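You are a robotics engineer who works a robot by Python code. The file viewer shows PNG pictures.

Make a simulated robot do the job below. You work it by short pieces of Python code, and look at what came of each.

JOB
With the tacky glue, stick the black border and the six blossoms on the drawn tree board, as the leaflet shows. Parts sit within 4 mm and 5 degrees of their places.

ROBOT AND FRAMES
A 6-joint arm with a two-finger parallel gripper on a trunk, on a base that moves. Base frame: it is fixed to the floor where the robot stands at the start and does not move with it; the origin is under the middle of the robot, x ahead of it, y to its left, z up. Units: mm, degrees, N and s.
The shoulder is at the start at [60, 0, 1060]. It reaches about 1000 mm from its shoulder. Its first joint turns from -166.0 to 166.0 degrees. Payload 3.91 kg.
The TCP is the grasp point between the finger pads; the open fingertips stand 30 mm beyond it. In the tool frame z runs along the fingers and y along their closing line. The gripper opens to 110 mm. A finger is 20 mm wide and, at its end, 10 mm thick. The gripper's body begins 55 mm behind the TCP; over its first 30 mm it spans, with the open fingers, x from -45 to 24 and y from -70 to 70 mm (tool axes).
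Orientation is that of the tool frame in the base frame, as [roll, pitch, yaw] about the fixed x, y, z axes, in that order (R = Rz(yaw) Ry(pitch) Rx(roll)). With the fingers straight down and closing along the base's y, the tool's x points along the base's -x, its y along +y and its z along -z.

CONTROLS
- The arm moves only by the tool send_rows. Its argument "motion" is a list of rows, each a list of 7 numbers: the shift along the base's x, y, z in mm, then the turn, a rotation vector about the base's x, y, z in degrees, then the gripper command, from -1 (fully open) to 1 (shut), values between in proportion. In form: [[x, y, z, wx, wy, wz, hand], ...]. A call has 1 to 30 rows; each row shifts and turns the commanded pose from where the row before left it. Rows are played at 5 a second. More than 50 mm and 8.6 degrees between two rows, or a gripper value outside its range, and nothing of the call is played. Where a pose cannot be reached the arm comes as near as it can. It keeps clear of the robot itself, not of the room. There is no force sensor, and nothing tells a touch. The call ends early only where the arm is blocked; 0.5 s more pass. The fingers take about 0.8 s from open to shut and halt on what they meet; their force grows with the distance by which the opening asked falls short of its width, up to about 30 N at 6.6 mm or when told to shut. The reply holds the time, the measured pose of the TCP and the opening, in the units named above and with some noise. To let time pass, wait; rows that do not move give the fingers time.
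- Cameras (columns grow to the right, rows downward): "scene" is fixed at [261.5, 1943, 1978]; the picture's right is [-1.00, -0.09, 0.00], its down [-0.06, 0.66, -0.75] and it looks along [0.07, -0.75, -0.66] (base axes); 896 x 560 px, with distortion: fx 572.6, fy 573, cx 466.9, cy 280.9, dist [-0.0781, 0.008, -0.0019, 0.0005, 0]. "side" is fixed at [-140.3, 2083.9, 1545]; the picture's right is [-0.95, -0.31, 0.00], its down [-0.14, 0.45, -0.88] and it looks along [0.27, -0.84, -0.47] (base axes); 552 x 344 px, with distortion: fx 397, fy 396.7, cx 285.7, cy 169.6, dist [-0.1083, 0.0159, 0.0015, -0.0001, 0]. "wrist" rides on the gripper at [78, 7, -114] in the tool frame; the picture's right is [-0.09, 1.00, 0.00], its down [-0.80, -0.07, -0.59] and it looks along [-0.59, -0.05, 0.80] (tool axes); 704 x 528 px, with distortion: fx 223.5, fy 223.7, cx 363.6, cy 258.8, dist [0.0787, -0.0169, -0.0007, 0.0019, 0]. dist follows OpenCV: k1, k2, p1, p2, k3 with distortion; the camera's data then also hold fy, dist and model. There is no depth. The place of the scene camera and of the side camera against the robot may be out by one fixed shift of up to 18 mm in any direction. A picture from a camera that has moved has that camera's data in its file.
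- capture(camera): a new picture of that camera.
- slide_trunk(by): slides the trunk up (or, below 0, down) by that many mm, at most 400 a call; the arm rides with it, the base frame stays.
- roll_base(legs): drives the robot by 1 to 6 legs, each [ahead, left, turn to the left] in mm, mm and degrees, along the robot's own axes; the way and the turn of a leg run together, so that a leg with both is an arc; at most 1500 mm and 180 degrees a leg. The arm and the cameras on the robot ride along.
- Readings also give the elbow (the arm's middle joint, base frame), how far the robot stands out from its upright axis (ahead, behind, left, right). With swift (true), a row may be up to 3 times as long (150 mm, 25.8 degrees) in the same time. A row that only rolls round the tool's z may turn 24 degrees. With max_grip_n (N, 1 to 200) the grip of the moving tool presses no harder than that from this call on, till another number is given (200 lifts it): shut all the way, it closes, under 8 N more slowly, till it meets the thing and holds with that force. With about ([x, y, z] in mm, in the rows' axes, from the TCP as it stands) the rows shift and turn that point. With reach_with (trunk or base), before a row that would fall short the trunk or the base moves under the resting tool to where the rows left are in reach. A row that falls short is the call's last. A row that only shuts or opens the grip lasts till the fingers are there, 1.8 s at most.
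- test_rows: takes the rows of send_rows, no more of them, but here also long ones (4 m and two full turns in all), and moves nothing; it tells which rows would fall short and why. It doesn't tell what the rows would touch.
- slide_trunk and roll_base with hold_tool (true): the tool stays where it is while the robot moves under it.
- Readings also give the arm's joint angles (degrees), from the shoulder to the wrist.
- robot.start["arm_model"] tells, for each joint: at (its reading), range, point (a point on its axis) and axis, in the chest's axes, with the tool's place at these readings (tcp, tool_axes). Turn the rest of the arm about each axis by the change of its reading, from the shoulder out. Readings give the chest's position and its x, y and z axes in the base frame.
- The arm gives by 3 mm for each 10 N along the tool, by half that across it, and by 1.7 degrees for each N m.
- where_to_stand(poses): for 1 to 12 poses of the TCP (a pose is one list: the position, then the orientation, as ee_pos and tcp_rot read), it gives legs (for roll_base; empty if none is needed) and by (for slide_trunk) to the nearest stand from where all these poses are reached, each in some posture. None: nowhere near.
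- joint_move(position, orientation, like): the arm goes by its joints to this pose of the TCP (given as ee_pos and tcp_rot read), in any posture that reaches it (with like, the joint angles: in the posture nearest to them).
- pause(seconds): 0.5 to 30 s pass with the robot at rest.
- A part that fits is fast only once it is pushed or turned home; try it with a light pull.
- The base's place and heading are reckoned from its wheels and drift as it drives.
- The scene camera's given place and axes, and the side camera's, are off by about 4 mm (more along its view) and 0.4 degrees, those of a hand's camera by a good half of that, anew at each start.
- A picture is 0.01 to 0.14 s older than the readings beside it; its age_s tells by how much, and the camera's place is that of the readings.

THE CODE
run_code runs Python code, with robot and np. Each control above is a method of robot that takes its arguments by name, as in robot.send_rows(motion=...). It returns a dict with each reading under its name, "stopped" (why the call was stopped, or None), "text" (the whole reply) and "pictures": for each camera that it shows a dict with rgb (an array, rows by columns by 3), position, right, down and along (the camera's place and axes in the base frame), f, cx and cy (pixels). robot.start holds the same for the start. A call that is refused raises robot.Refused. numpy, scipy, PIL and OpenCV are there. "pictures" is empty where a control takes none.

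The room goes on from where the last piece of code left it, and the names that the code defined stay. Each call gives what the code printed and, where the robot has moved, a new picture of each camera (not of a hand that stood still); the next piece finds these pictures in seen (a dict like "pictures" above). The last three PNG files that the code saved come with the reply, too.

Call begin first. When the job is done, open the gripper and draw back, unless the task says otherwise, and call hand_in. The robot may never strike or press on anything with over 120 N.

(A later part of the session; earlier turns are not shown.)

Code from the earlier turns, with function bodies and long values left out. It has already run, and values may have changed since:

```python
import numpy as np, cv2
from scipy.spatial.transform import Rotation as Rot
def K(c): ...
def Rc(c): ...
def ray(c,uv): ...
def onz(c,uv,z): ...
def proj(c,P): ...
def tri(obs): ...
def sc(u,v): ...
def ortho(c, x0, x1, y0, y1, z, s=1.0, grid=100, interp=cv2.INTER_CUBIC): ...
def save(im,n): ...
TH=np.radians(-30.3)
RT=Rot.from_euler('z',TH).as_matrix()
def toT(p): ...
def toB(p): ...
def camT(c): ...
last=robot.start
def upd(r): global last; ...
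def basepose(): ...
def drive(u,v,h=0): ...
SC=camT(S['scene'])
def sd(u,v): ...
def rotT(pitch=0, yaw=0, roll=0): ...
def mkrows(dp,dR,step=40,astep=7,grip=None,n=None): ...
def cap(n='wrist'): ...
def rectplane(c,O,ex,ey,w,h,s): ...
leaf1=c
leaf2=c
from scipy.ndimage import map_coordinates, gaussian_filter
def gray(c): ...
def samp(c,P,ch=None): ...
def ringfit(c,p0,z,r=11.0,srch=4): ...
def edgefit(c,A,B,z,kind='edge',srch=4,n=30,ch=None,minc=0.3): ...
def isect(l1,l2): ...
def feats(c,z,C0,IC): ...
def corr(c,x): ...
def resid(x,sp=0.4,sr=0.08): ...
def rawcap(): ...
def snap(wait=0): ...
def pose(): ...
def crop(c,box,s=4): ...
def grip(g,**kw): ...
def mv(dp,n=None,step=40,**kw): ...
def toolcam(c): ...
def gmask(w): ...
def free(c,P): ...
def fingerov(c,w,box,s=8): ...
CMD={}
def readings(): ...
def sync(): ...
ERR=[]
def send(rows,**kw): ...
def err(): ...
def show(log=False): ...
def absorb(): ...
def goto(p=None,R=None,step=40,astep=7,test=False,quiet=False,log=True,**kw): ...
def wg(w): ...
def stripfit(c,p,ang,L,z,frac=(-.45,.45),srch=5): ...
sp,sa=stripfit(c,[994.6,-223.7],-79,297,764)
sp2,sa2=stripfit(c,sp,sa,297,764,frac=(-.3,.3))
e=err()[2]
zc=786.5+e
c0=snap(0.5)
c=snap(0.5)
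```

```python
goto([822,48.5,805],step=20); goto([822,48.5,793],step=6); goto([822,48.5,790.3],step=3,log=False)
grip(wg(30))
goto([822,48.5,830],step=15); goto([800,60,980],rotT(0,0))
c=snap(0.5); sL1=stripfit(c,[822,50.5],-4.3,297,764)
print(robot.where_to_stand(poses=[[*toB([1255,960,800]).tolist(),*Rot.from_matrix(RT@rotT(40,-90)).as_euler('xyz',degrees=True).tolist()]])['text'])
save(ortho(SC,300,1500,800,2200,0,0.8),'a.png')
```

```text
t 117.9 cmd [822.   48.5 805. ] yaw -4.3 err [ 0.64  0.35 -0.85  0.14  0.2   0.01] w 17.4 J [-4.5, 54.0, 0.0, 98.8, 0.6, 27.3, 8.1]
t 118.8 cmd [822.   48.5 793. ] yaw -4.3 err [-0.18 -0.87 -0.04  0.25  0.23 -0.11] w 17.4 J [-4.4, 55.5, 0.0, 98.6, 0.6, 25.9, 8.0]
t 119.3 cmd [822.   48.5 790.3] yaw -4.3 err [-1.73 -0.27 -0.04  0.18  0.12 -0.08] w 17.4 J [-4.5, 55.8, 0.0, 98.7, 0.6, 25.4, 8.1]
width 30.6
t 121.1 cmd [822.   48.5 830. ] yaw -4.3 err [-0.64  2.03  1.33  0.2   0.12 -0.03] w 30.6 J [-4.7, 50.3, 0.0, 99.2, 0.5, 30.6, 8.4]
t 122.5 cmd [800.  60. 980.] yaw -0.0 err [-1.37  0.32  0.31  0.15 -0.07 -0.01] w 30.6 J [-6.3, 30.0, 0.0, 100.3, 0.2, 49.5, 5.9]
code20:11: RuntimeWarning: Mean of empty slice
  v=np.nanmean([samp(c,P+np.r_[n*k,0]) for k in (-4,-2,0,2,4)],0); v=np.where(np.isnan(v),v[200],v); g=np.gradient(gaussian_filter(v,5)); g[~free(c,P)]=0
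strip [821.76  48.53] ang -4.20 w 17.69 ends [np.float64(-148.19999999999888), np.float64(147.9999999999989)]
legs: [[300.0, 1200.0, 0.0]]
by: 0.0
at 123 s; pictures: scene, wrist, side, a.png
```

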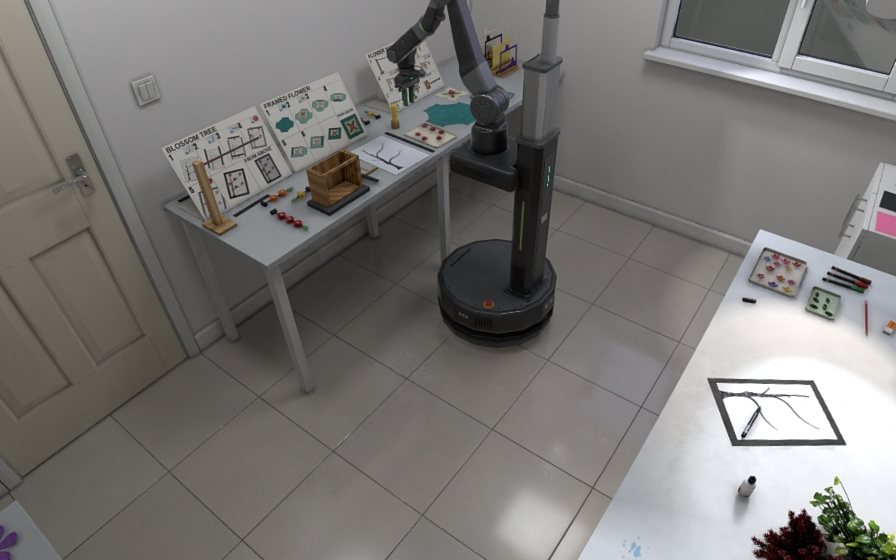

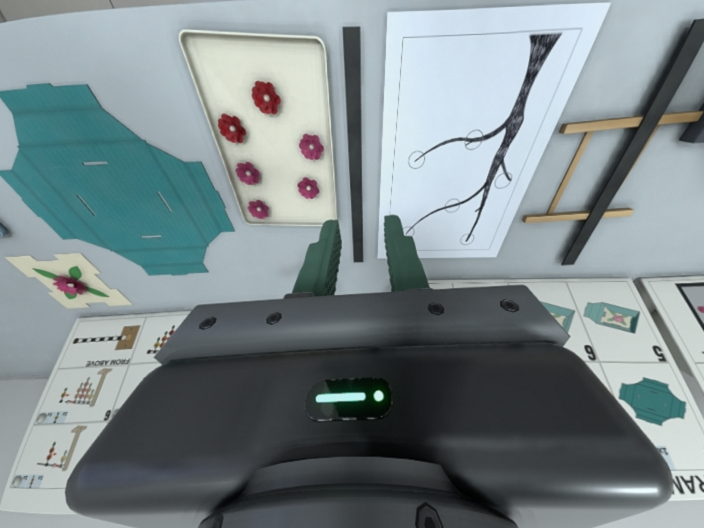

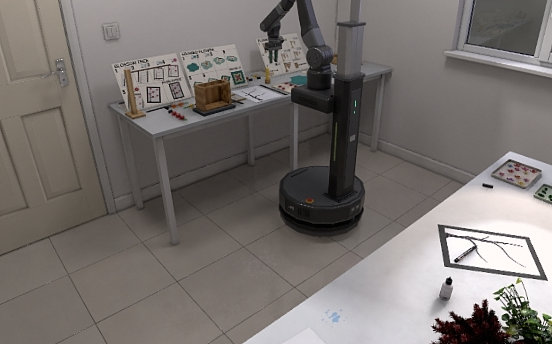

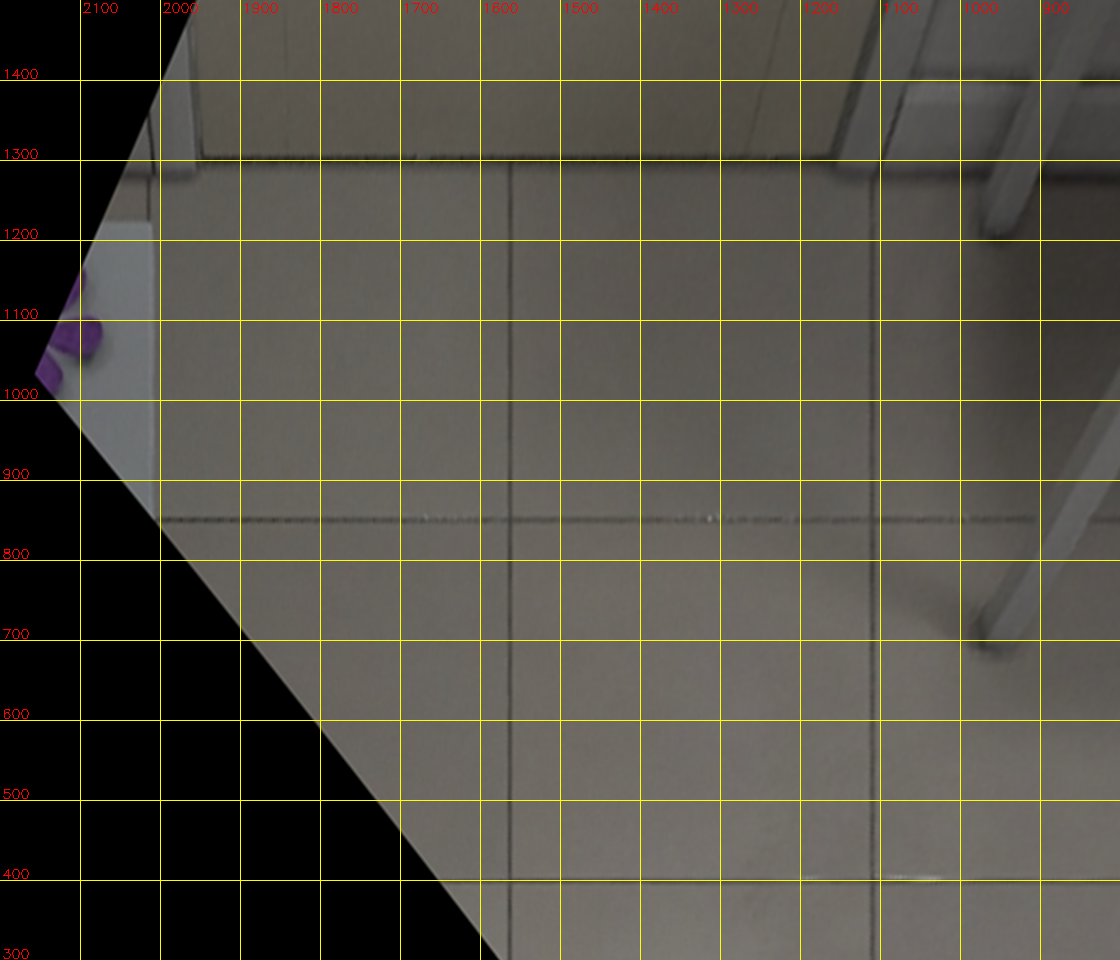

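```python
absorb()
goto([700,80,1090],rotT(0,0))
drive(300,820); sync()
goto([820,820,1090],rotT(0,0))
goto([860,830,940],rotT(25,0))
c=snap(0.5); v3a=c
save(ortho(c,800,1120,560,1060,764,3,grid=50),'a.png')
```

```text
absorb [-0.18  0.89  0.16  0.19  0.13  0.  ] 11
t 124.4 cmd [ 700.   80. 1090.] yaw -0.0 err [ 0.66 -2.57  2.16  0.13 -0.18  0.  ] w 30.6 J [-11.3, 7.6, 0.0, 107.0, 0.2, 65.2, 11.0]
base [305.21 816.76  -1.5 ]
t 129.9 cmd [ 820.  820. 1090.] yaw 0.0 err [-0.73 -1.    2.15 -0.05 -0.21  0.1 ] w 30.6 J [-10.1, 24.4, 0.0, 86.4, 0.0, 68.9, 8.3]
t 131.3 cmd [860. 830. 940.] yaw -0.0 err [-3.43  0.64 -1.67  0.23  0.04 -0.06] w 30.6 J [-12.1, 36.8, 0.0, 108.1, -22.4, 11.2, 31.7]
at 132 s; pictures: scene, wrist, side, a.png
```

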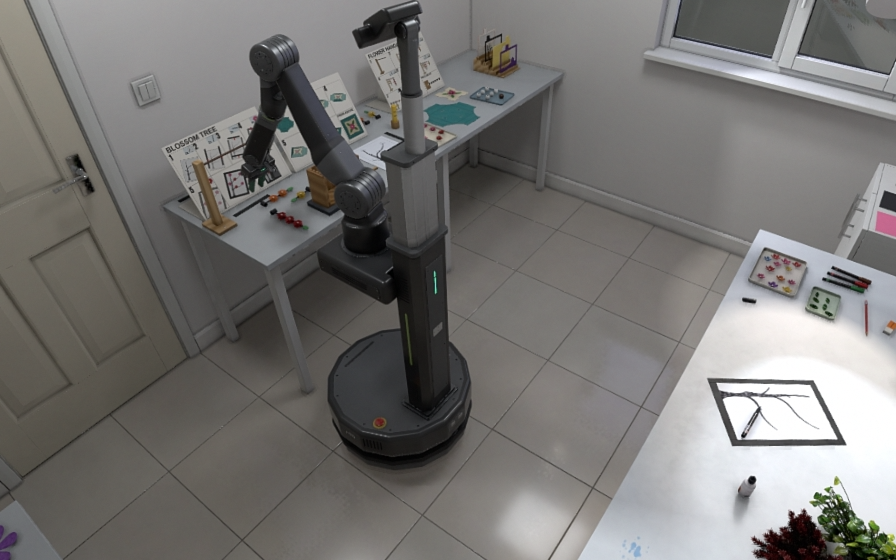

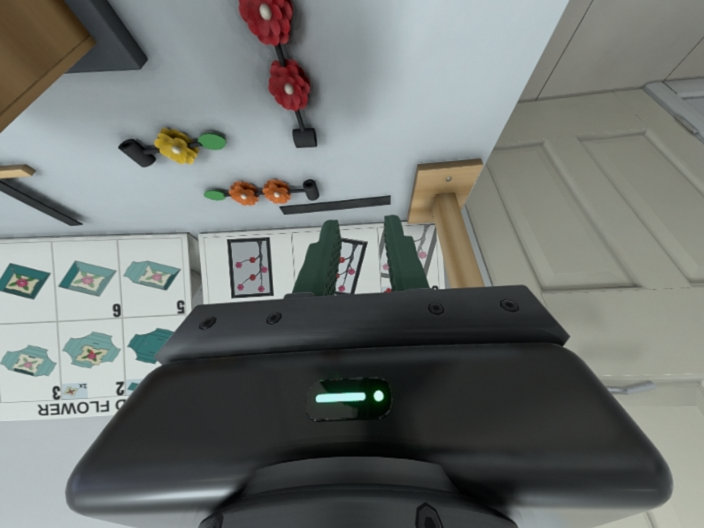

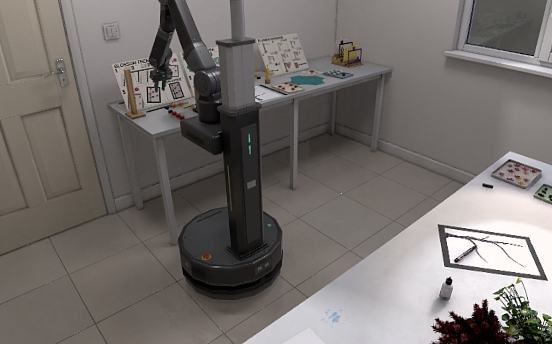

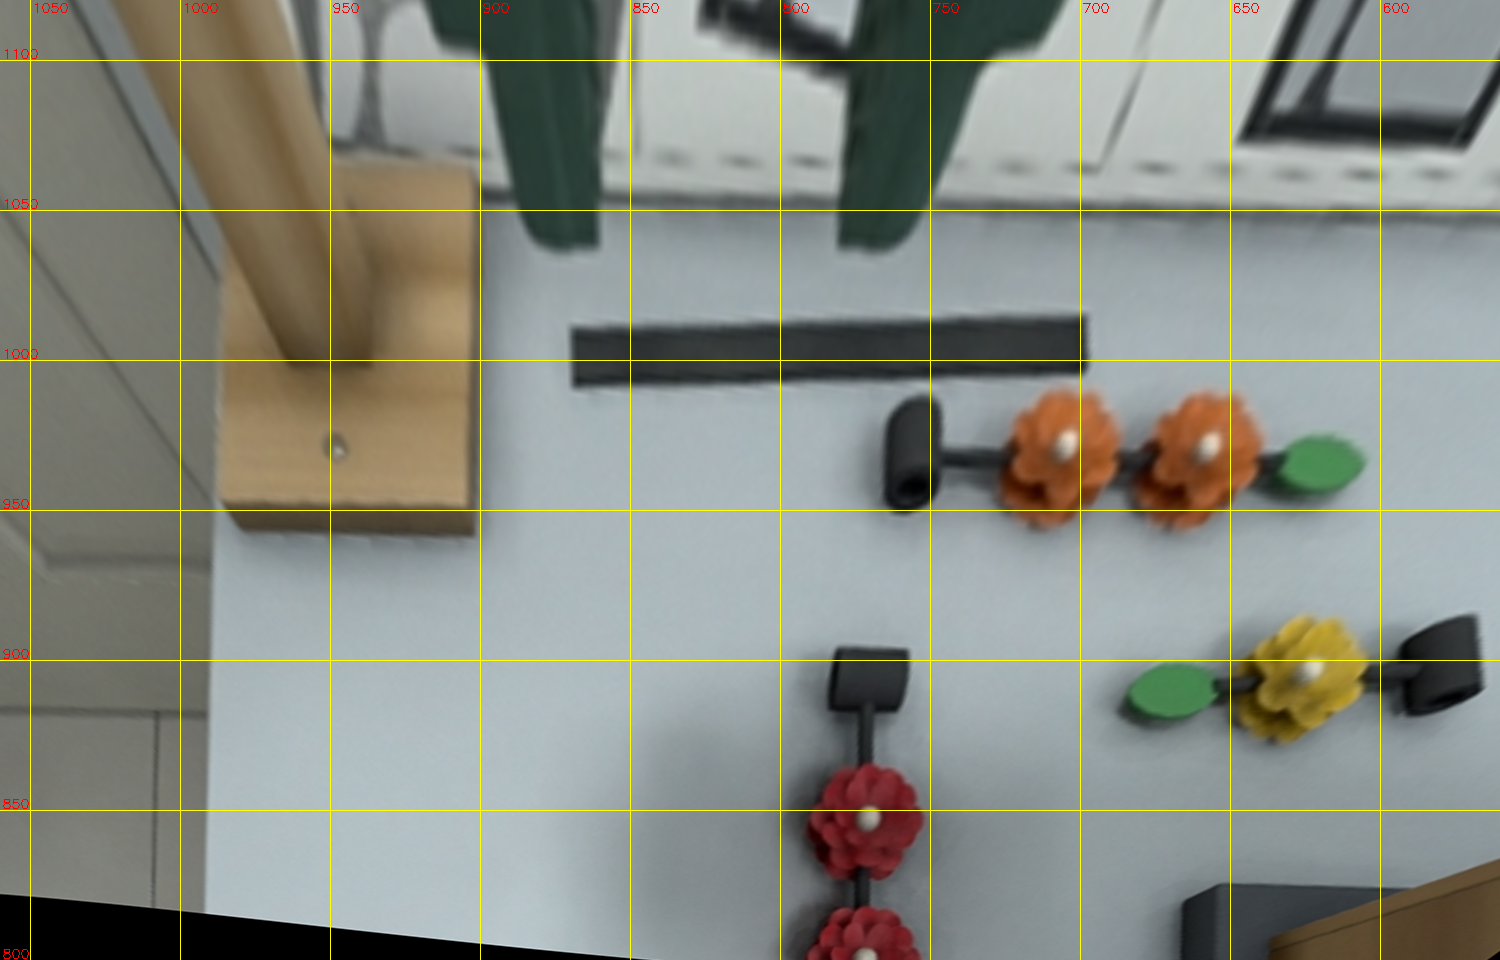

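```python
s3=stripfit(c,[1003,783.5],-88.7,174,764)
print('rod end',tri([(leaf1,[263,142]),(leaf2,[305,156])]))
print('rod root',tri([(leaf1,[597,111]),(leaf2,[676,123])]))
grip(wg(46))
goto([940,795,880],rotT(25,1.3))
goto([985,795,830],rotT(25,1.3))
absorb()
goto([998,795,808],rotT(25,1.3))
c=snap(0.5); s3=stripfit(c,s3[0],s3[1],174,764)
save(crop(c,(200,100,520,310),4),'a.png')
```

```text
strip [1002.95  783.9 ] ang -88.50 w 19.96 ends [np.float64(-86.59999999999889), np.float64(85.79999999999893)]
rod end (array([ 998.01,  685.14, 1009.64]), [array([1. , 0.2]), array([-1. , -0.3])])
rod root (array([1004.89,  940.07, 1010.39]), [array([0.7, 0.3]), array([-1.2, -0.1])])
width 46.4
t 133.7 cmd [940. 795. 880.] yaw 1.3 err [ 2.07  1.55 -2.65  0.26 -0.14 -0.12] w 46.4 J [-6.5, 50.1, 0.0, 91.5, -5.6, 13.3, 8.9]
t 134.5 cmd [985. 795. 830.] yaw 1.3 err [ 0.91  0.8  -0.35  0.22 -0.19 -0.18] w 46.4 J [-6.1, 58.8, 0.0, 82.7, -5.0, 13.4, 8.0]
absorb [-0.29  0.5  -0.63  0.16 -0.12 -0.06] 4
t 135.1 cmd [998. 795. 808.] yaw 1.3 err [ 1.99  0.63  1.49 -0.15  0.34 -0.18] w 46.4 J [-6.0, 62.2, 0.0, 79.2, -5.6, 13.8, 8.3]
strip [1003.92  782.78] ang -88.38 w 20.07 ends [np.float64(-85.29999999999896), np.float64(87.59999999999883)]
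at 136 s; pictures: scene, wrist, side, a.png
```

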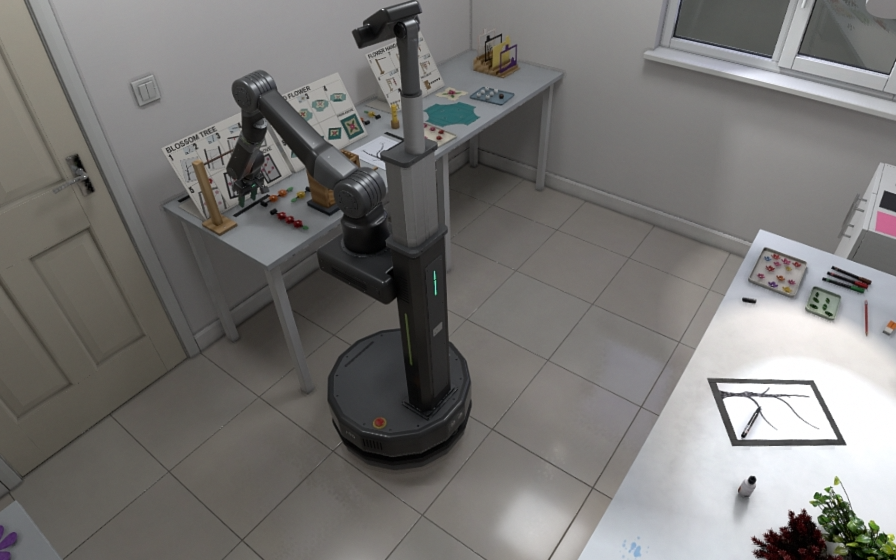

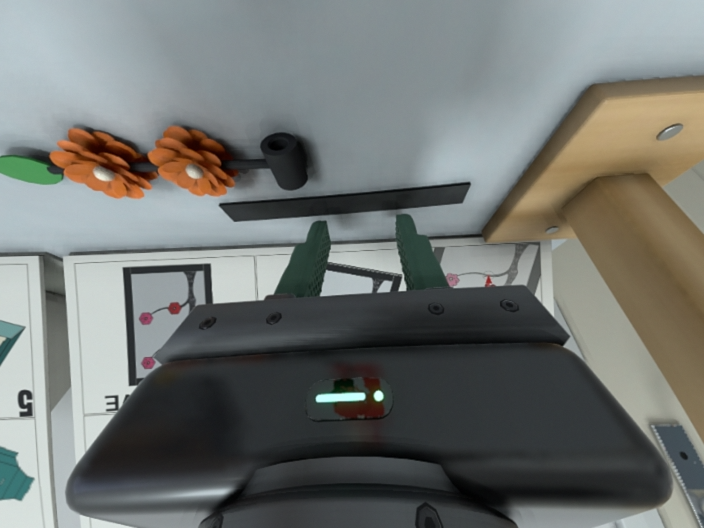

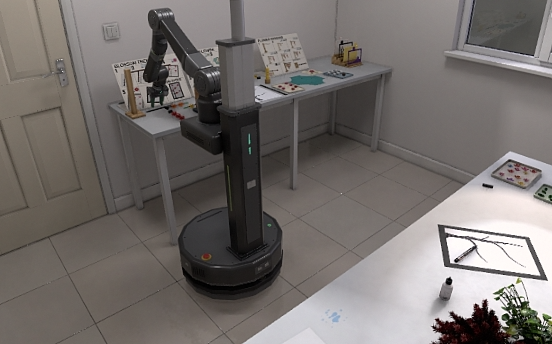

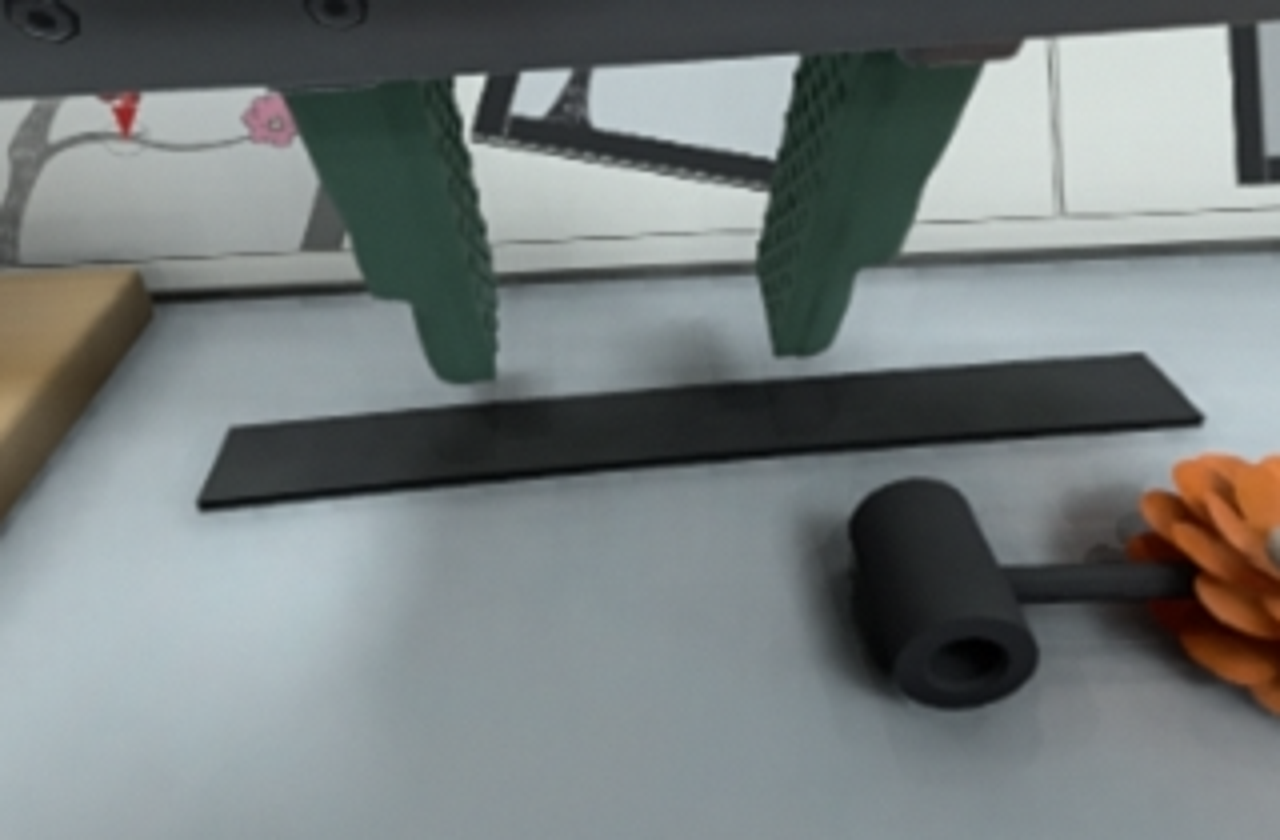

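```python
for z in (799,796,794,792,790.5):
    goto([1000,795,z],log=False,step=4)
c0=snap()
goto([1004,765,790.5],step=6,log=False)
c=snap(0.5)
save(np.vstack([crop(c0,(200,120,520,280),4),crop(c,(200,120,520,280),4)]),'a.png')
```

```text
t 136.6 cmd [1000.  795.  799.] yaw 1.3 err [ 0.68 -0.88  0.31 -0.11  0.35 -0.26] w 46.4 J [-5.9, 63.4, 0.0, 78.7, -5.7, 13.2, 8.4]
t 137.0 cmd [1000.  795.  796.] yaw 1.3 err [ 0.74 -1.62  0.43 -0.07  0.31 -0.19] w 46.4 J [-5.8, 63.7, 0.0, 78.7, -5.7, 12.9, 8.3]
t 137.6 cmd [1000.  795.  794.] yaw 1.3 err [-0.85 -1.11  1.47 -0.1   0.37 -0.23] w 46.4 J [-5.9, 63.9, 0.0, 78.8, -6.0, 12.6, 8.6]
t 137.9 cmd [1000.  795.  792.] yaw 1.3 err [-0.55 -0.95  3.28 -0.1   0.29 -0.18] w 46.4 J [-5.9, 64.0, 0.0, 78.6, -6.0, 12.6, 8.6]
t 138.2 cmd [1000.   795.   790.5] yaw 1.3 err [ 0.22 -0.92  4.54 -0.09  0.16 -0.13] w 46.4 J [-5.9, 64.0, 0.0, 78.7, -6.1, 12.5, 8.7]
t 139.9 cmd [1004.   765.   790.5] yaw 1.3 err [ 0.91 -0.35  2.97  0.02 -0.1  -0.08] w 46.4 J [-2.9, 64.4, 0.0, 76.4, 0.4, 14.1, -0.4]
at 140 s; pictures: scene, wrist, side, a.png
```

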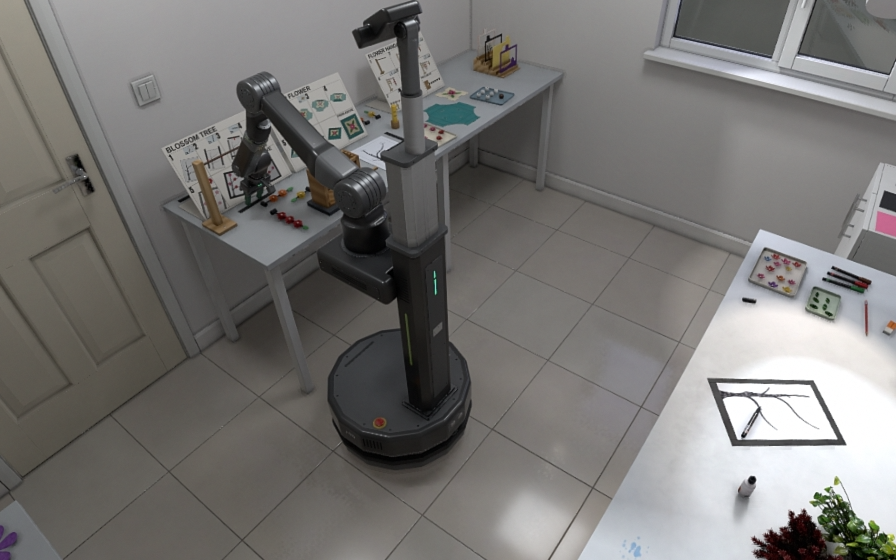

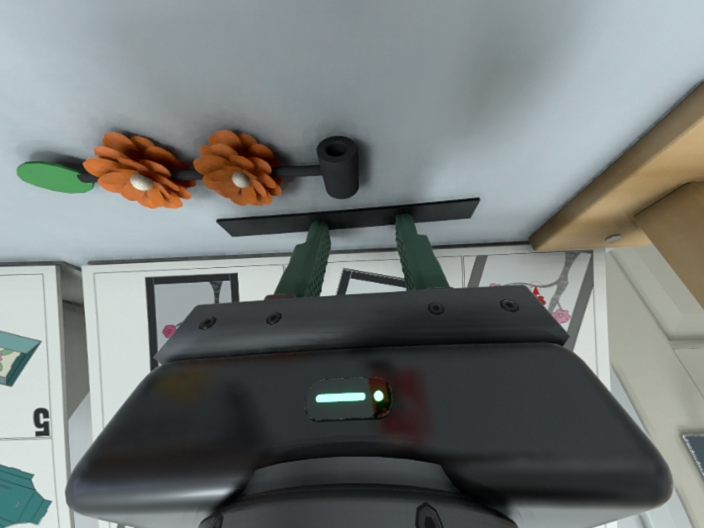

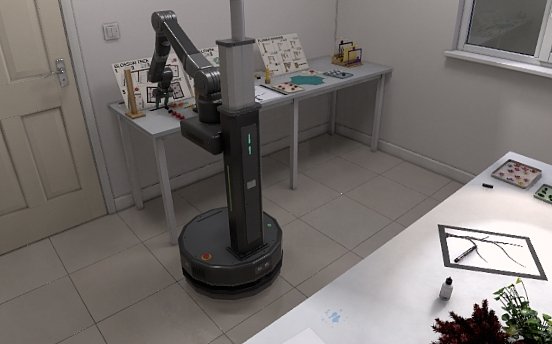

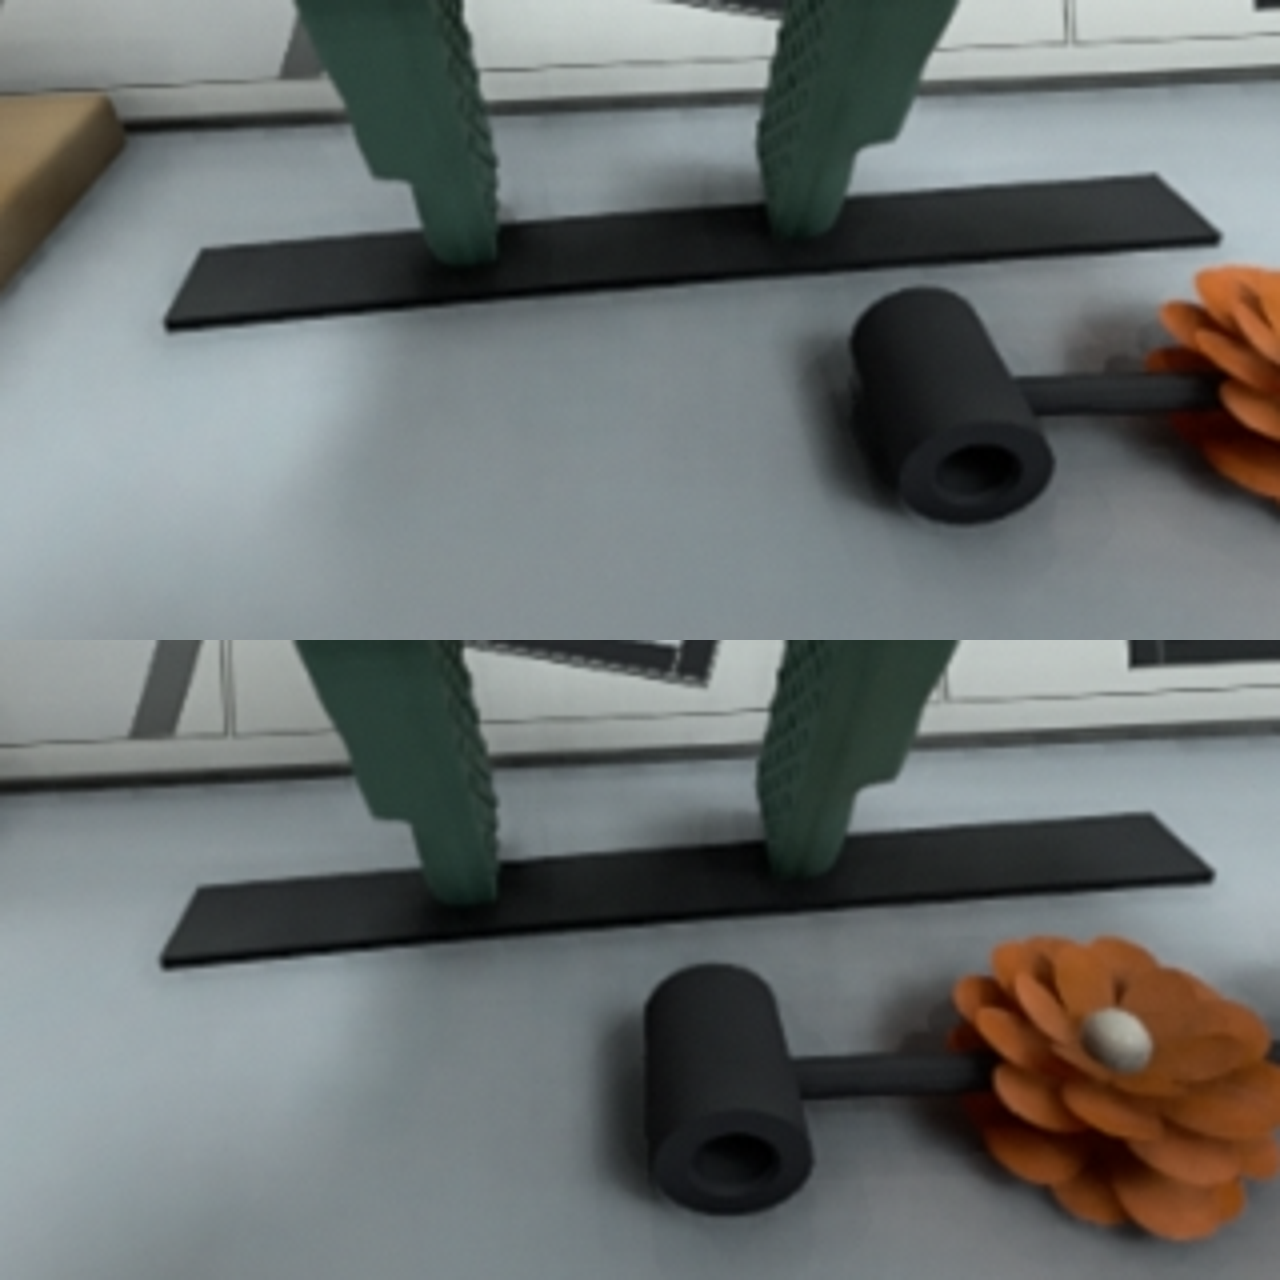

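```python
goto([1006,700,791.5],step=8,log=False)
goto([1005,620,791.5],step=8,log=False)
c=snap(0.5)
```

```text
t 142.6 cmd [1006.   700.   791.5] yaw 1.3 err [-1.68  0.16  1.9   0.03  0.08 -0.23] w 46.3 J [4.0, 64.8, 0.0, 73.0, 9.9, 17.6, -15.5]
t 145.1 cmd [1005.   620.   791.5] yaw 1.3 err [ 1.09  1.05  2.34  0.02  0.09 -0.12] w 45.7 J [11.8, 66.3, 0.0, 67.4, 16.2, 22.9, -28.4]
at 146 s; pictures: scene, wrist, side
```

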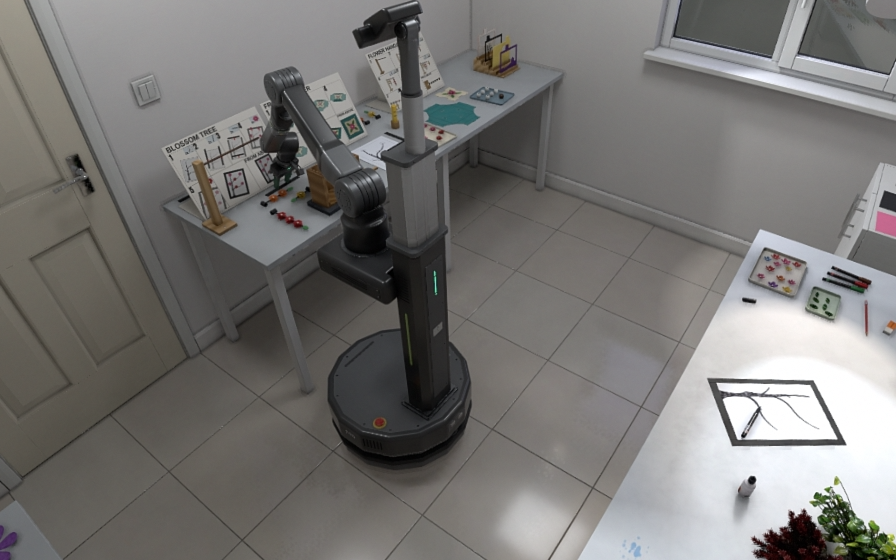

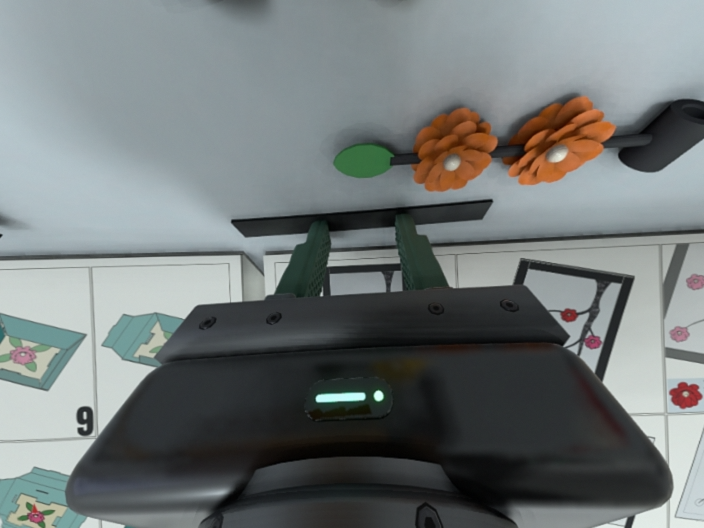

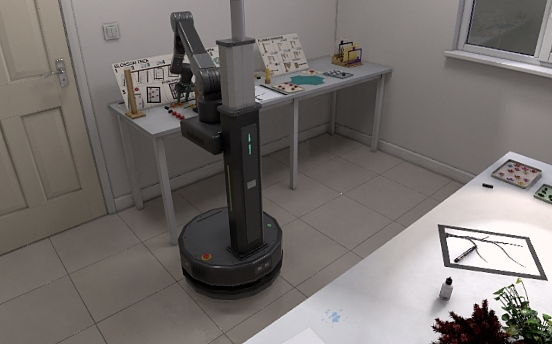

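```python
goto([1002,560,791],step=8,log=False)
goto([985,530,791],step=8,log=False)
goto([980,530,830],step=12)
goto([950,530,990],rotT(10,0))
goto([860,700,1090],rotT(0,0))
c=snap(0.5)
save(ortho(c,800,1120,300,900,764,2.5,grid=50),'a.png')
```

```text
t 147.6 cmd [1002.  560.  791.] yaw 1.3 err [ 0.8   0.64  2.85  0.16 -0.04 -0.1 ] w 46.1 J [17.5, 67.9, 0.0, 62.5, 19.1, 27.2, -35.6]
t 149.0 cmd [985. 530. 791.] yaw 1.3 err [ 0.13 -0.49  3.1   0.02 -0.14 -0.08] w 46.3 J [20.9, 67.6, 0.0, 62.7, 21.5, 28.1, -40.9]
t 150.2 cmd [980. 530. 830.] yaw 1.3 err [ 0.04 -2.21  0.35 -0.04  0.09 -0.12] w 46.4 J [21.1, 63.5, 0.0, 64.7, 19.9, 30.2, -39.3]
t 151.7 cmd [950. 530. 990.] yaw -0.0 err [ 1.27  0.36  0.68 -0.04  0.04 -0.07] w 46.4 J [19.6, 50.6, 0.0, 60.0, 4.1, 60.1, -22.9]
t 153.3 cmd [ 860.  700. 1090.] yaw -0.0 err [ 2.82 -2.58 -0.59 -0.07  0.08  0.13] w 46.4 J [4.4, 31.5, 0.0, 76.3, 0.0, 72.2, -6.2]
at 154 s; pictures: scene, wrist, side, a.png
```

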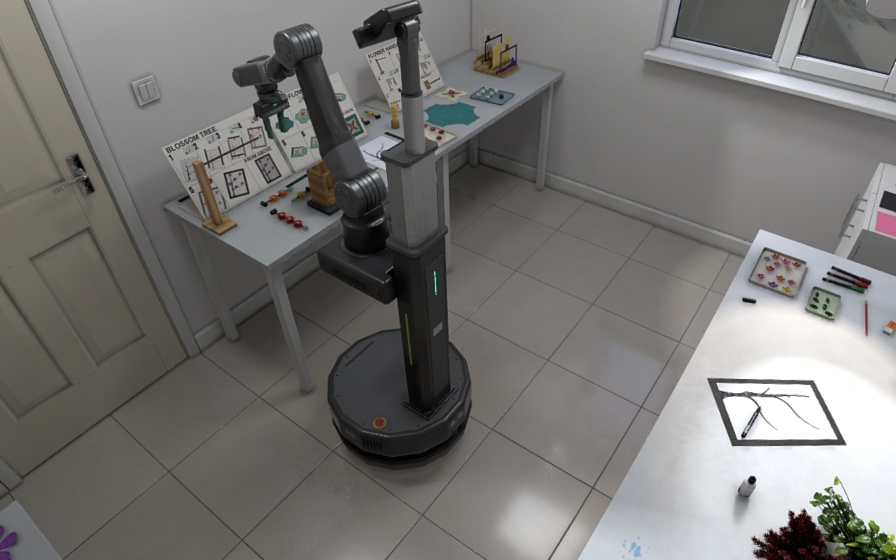

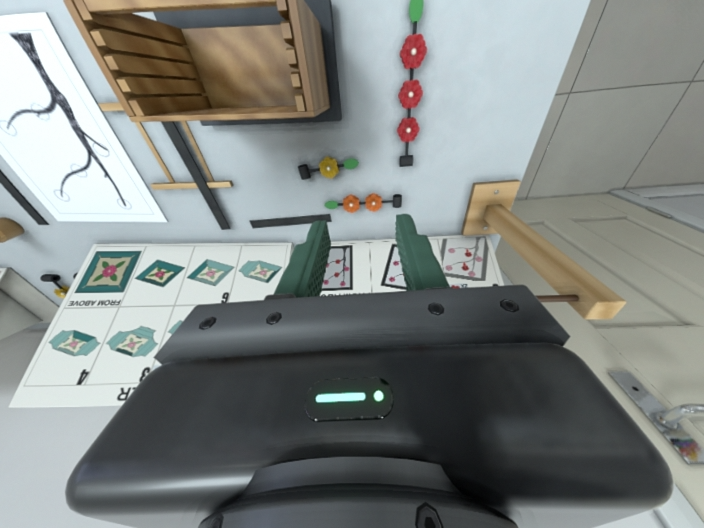

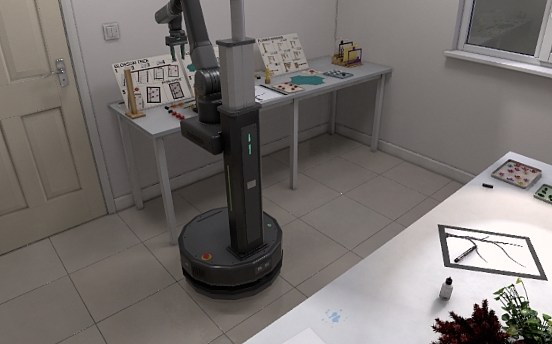

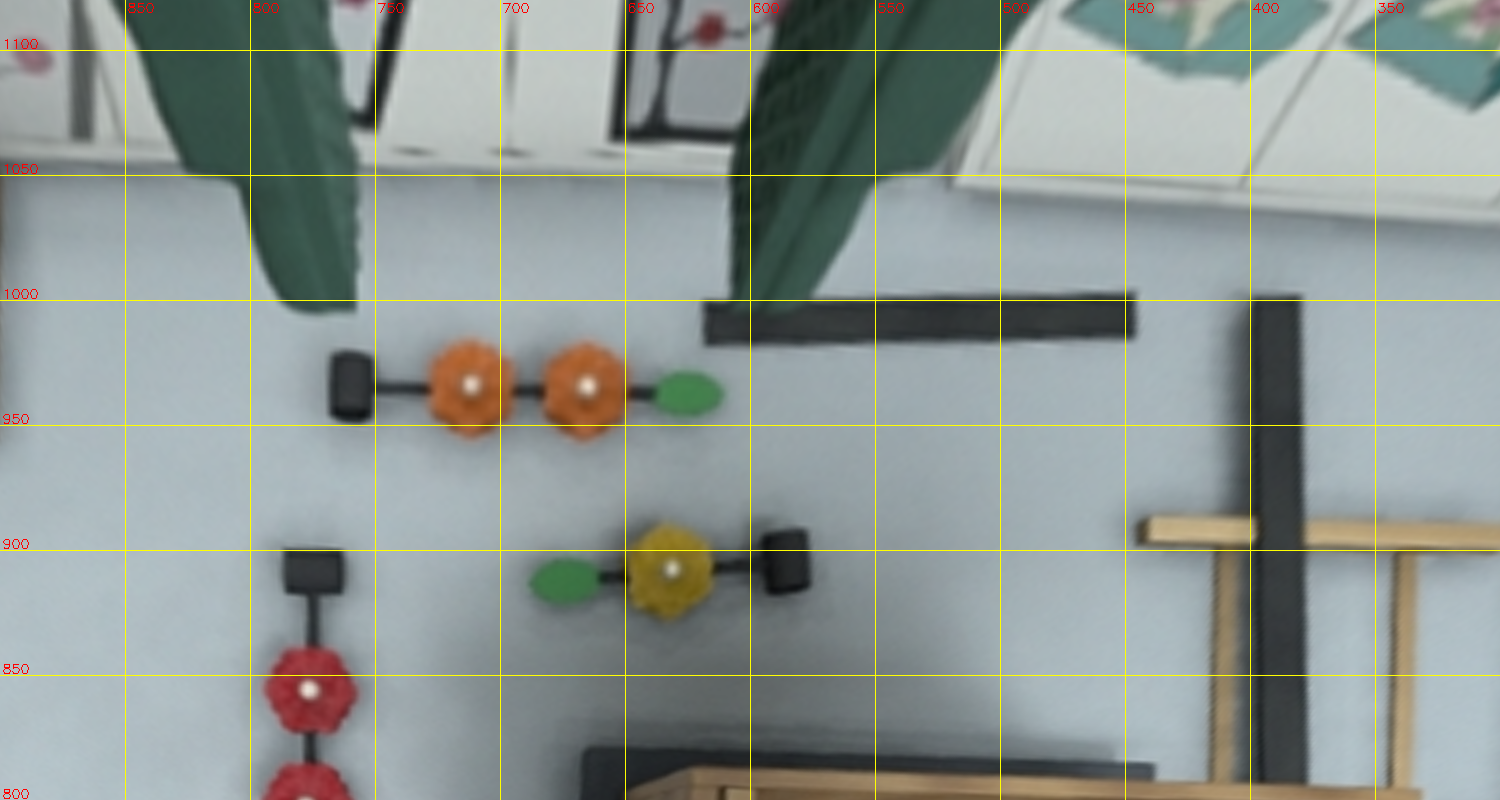

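```python
goto([700,817,1180],rotT(0,0))
drive(330,1420,-1.5)
upd(robot.roll_base(legs=[[0,0,-68]])); print(basepose())
drive(830,1440,-70)
sync(); show()
```

```text
t 155.5 cmd [ 700.  817. 1180.] yaw -0.0 err [-2.21  0.24  1.62 -0.04  0.07  0.15] w 46.4 J [-12.8, 4.3, 0.0, 94.8, 0.0, 81.0, 11.0]
base [ 329.82 1424.96   -1.7 ]
(np.float64(328.7423463342294), np.float64(1426.4141087800085), np.float64(-71.0))
base [ 830.91 1451.85  -69.6 ]
t 165.3 cmd [ 974.53 1080.42 1181.68] yaw -67.9 err [0. 0. 0. 0. 0. 0.] w 46.4 J [-12.8, 4.3, 0.0, 94.7, 0.1, 81.1, 11.0]
at 165 s; pictures: scene, wrist, side
```

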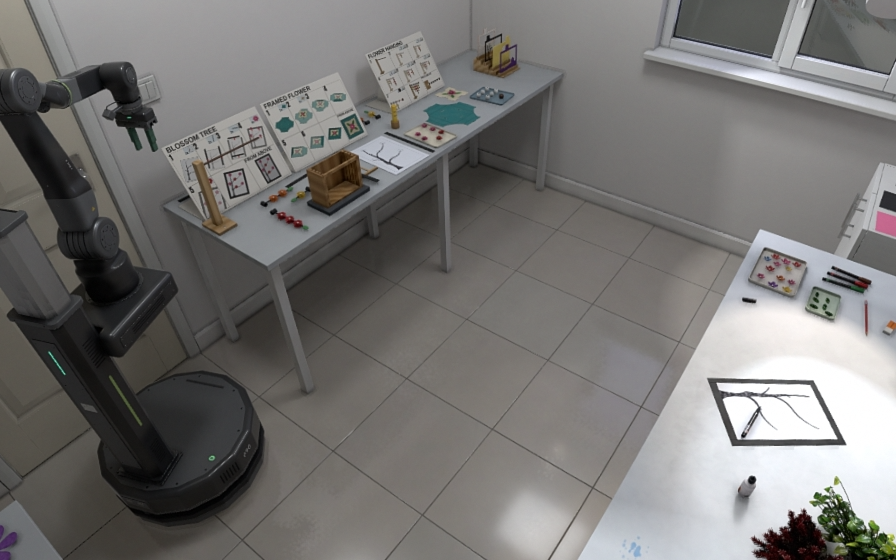

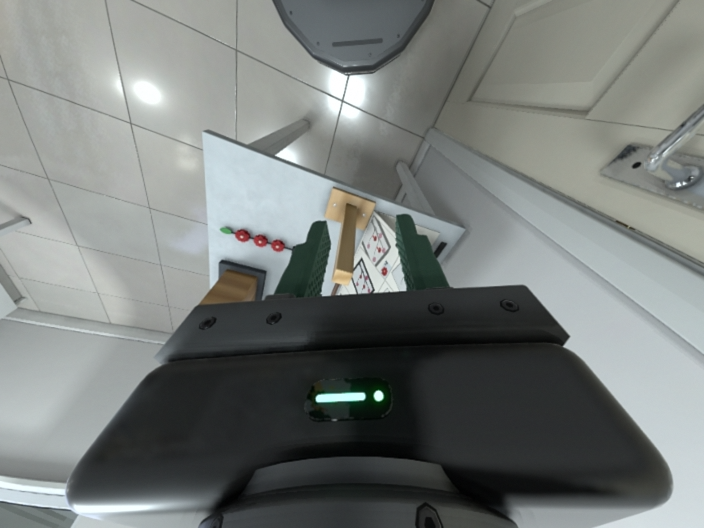

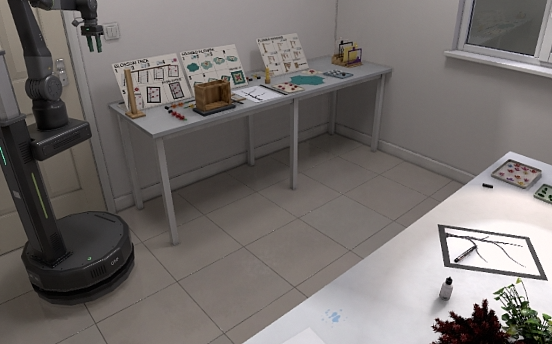

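```python
w0=snap()
grip(wg(80))
goto([1110,1100,1120],rotT(0,-70))
w1=snap(0.5)
goto([1140,1080,930],rotT(10,-70))
w2=snap(0.5)
save(ortho(w2,900,1400,650,1150,763,2.5,grid=50),'a.png')
save(w1['rgb'],'b.png')
```

```text
width 80.3
t 167.8 cmd [1110. 1100. 1120.] yaw -70.0 err [-0.5  -1.88  0.5   0.05  0.13  0.03] w 80.3 J [-30.9, 14.9, 0.0, 93.8, 0.1, 71.4, 31.0]
t 169.9 cmd [1140. 1080.  930.] yaw -70.0 err [-1.77  0.94 -0.87  0.18  0.1  -0.13] w 80.3 J [-34.0, 34.4, 0.0, 108.8, -11.4, 29.0, 43.9]
at 170 s; pictures: scene, wrist, side, a.png, b.png
```

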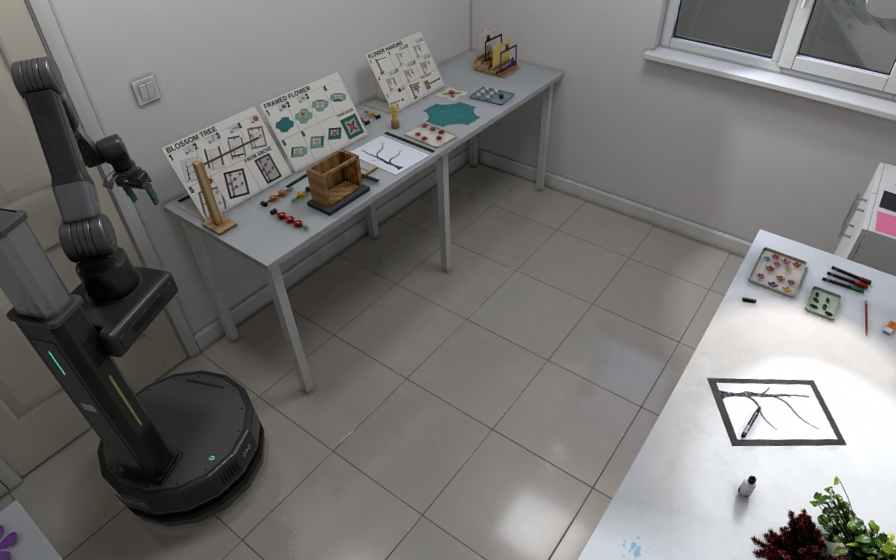

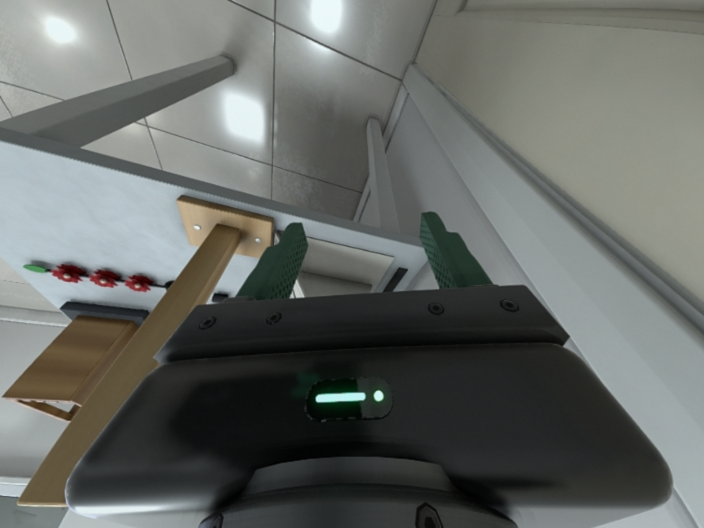

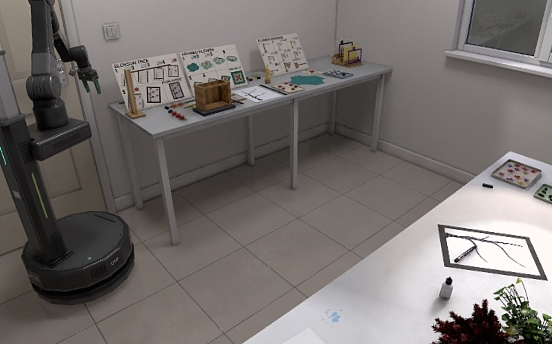

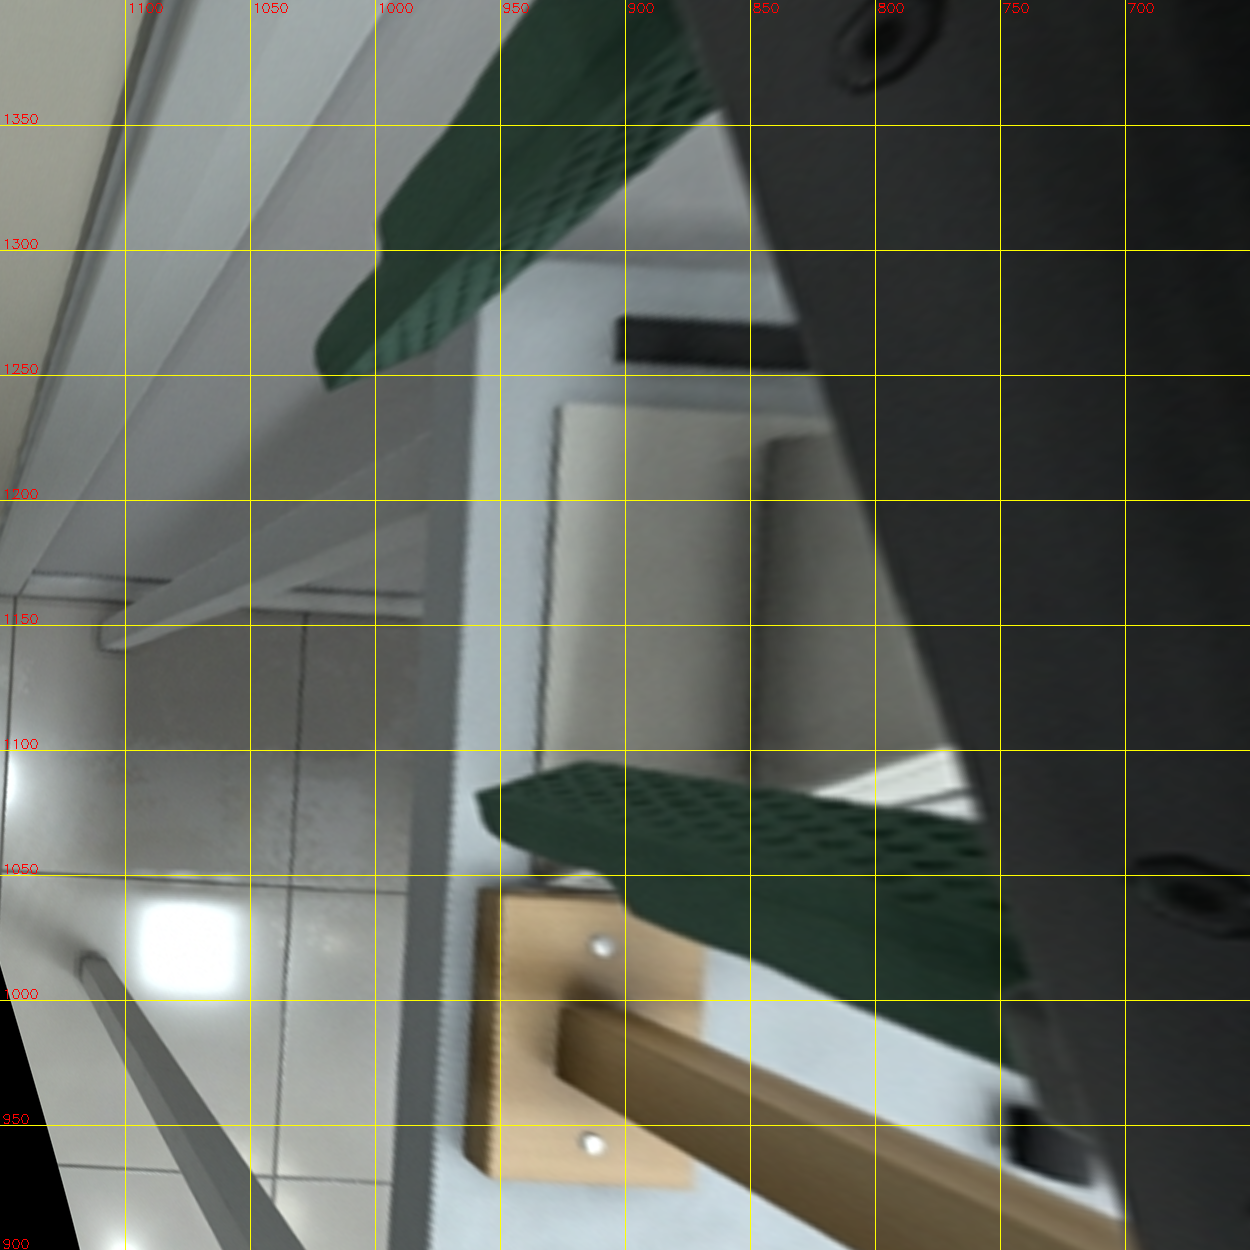

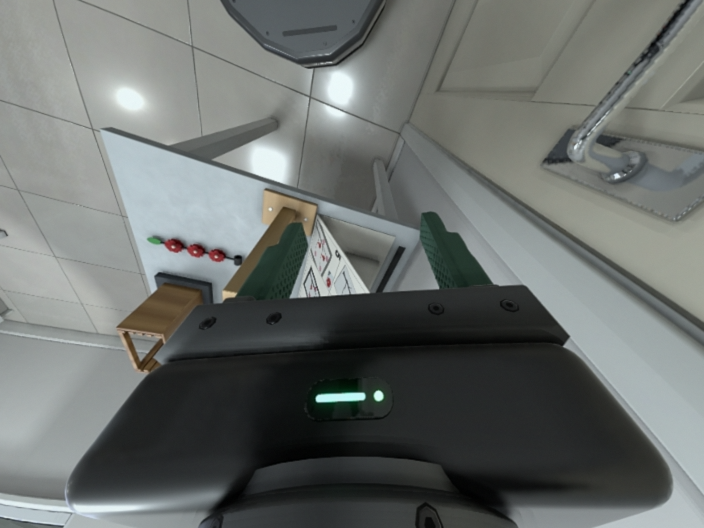

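```python
OFF=np.zeros(3)
def camT(c):
    d=dict(c)
    for k in ['right','down','along']: d[k]=toT(c[k])
    d['position']=toT(c['position'])+OFF
    return d
def basepose():
    x,y,h=last['robot x, y, heading']; p=toT([x,y,0])+OFF; return p[0],p[1],h-np.degrees(TH)
def readings():
    p,R=pose(); p2=toT(last['ee_pos'])+OFF; R2=RT.T@Rot.from_euler('xyz',last['tcp_rot'],degrees=True).as_matrix()
    return (p+p2)/2, Rot.from_matrix(np.array([R,R2])).mean().as_matrix()
def reframe(dang,pold,pnew):
    # a direction seen at angle dang becomes 0; the point pold becomes pnew
    global TH,RT,OFF
    pb=toB(np.r_[pold[:2],0]-OFF); cb=toB(CMD['p']-OFF); Rb=RT@CMD['R']
    TH=TH+np.radians(dang); RT=Rot.from_euler('z',TH).as_matrix()
    OFF=np.r_[pnew[:2],0]-toT(pb); CMD['p']=toT(cb)+OFF; CMD['R']=RT.T@Rb; ERR.clear()
l=edgefit(w2,[920,977],[1250,960],761.5,'edge',srch=4); a=np.degrees(np.arctan2(l[1][1],l[1][0])); print(l[0],a)
pc=l[0]+l[1]*(1296-l[0][0])/l[1][0]; print(pc)
reframe(a,pc,[1290,990]); print(np.array(basepose())); show()
goto([1170,1060,900],rotT(35,-75))
w3=snap(0.5)
save(ortho(w3,1000,1400,650,1150,763,2.5,grid=50),'a.png')
```

```text
[1108.75  966.36  761.5 ] -3.1432702881690684
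[1296.    956.07  761.5 ]
[ 798.48 1459.44  -66.46]
t 170.4 cmd [1127.44 1105.19  930.  ] yaw -66.9 err [-1.72  0.71 -0.71  0.17  0.11 -0.12] w 80.3 J [-34.0, 34.4, 0.0, 108.8, -11.4, 29.0, 43.8]
t 172.0 cmd [1170. 1060.  900.] yaw -75.0 err [ 0.94 -0.37 -0.46  0.26  0.25 -0.28] w 80.3 J [-27.1, 43.9, 0.0, 116.3, -115.4, 21.7, 147.5]
at 173 s; pictures: scene, wrist, side, a.png
```

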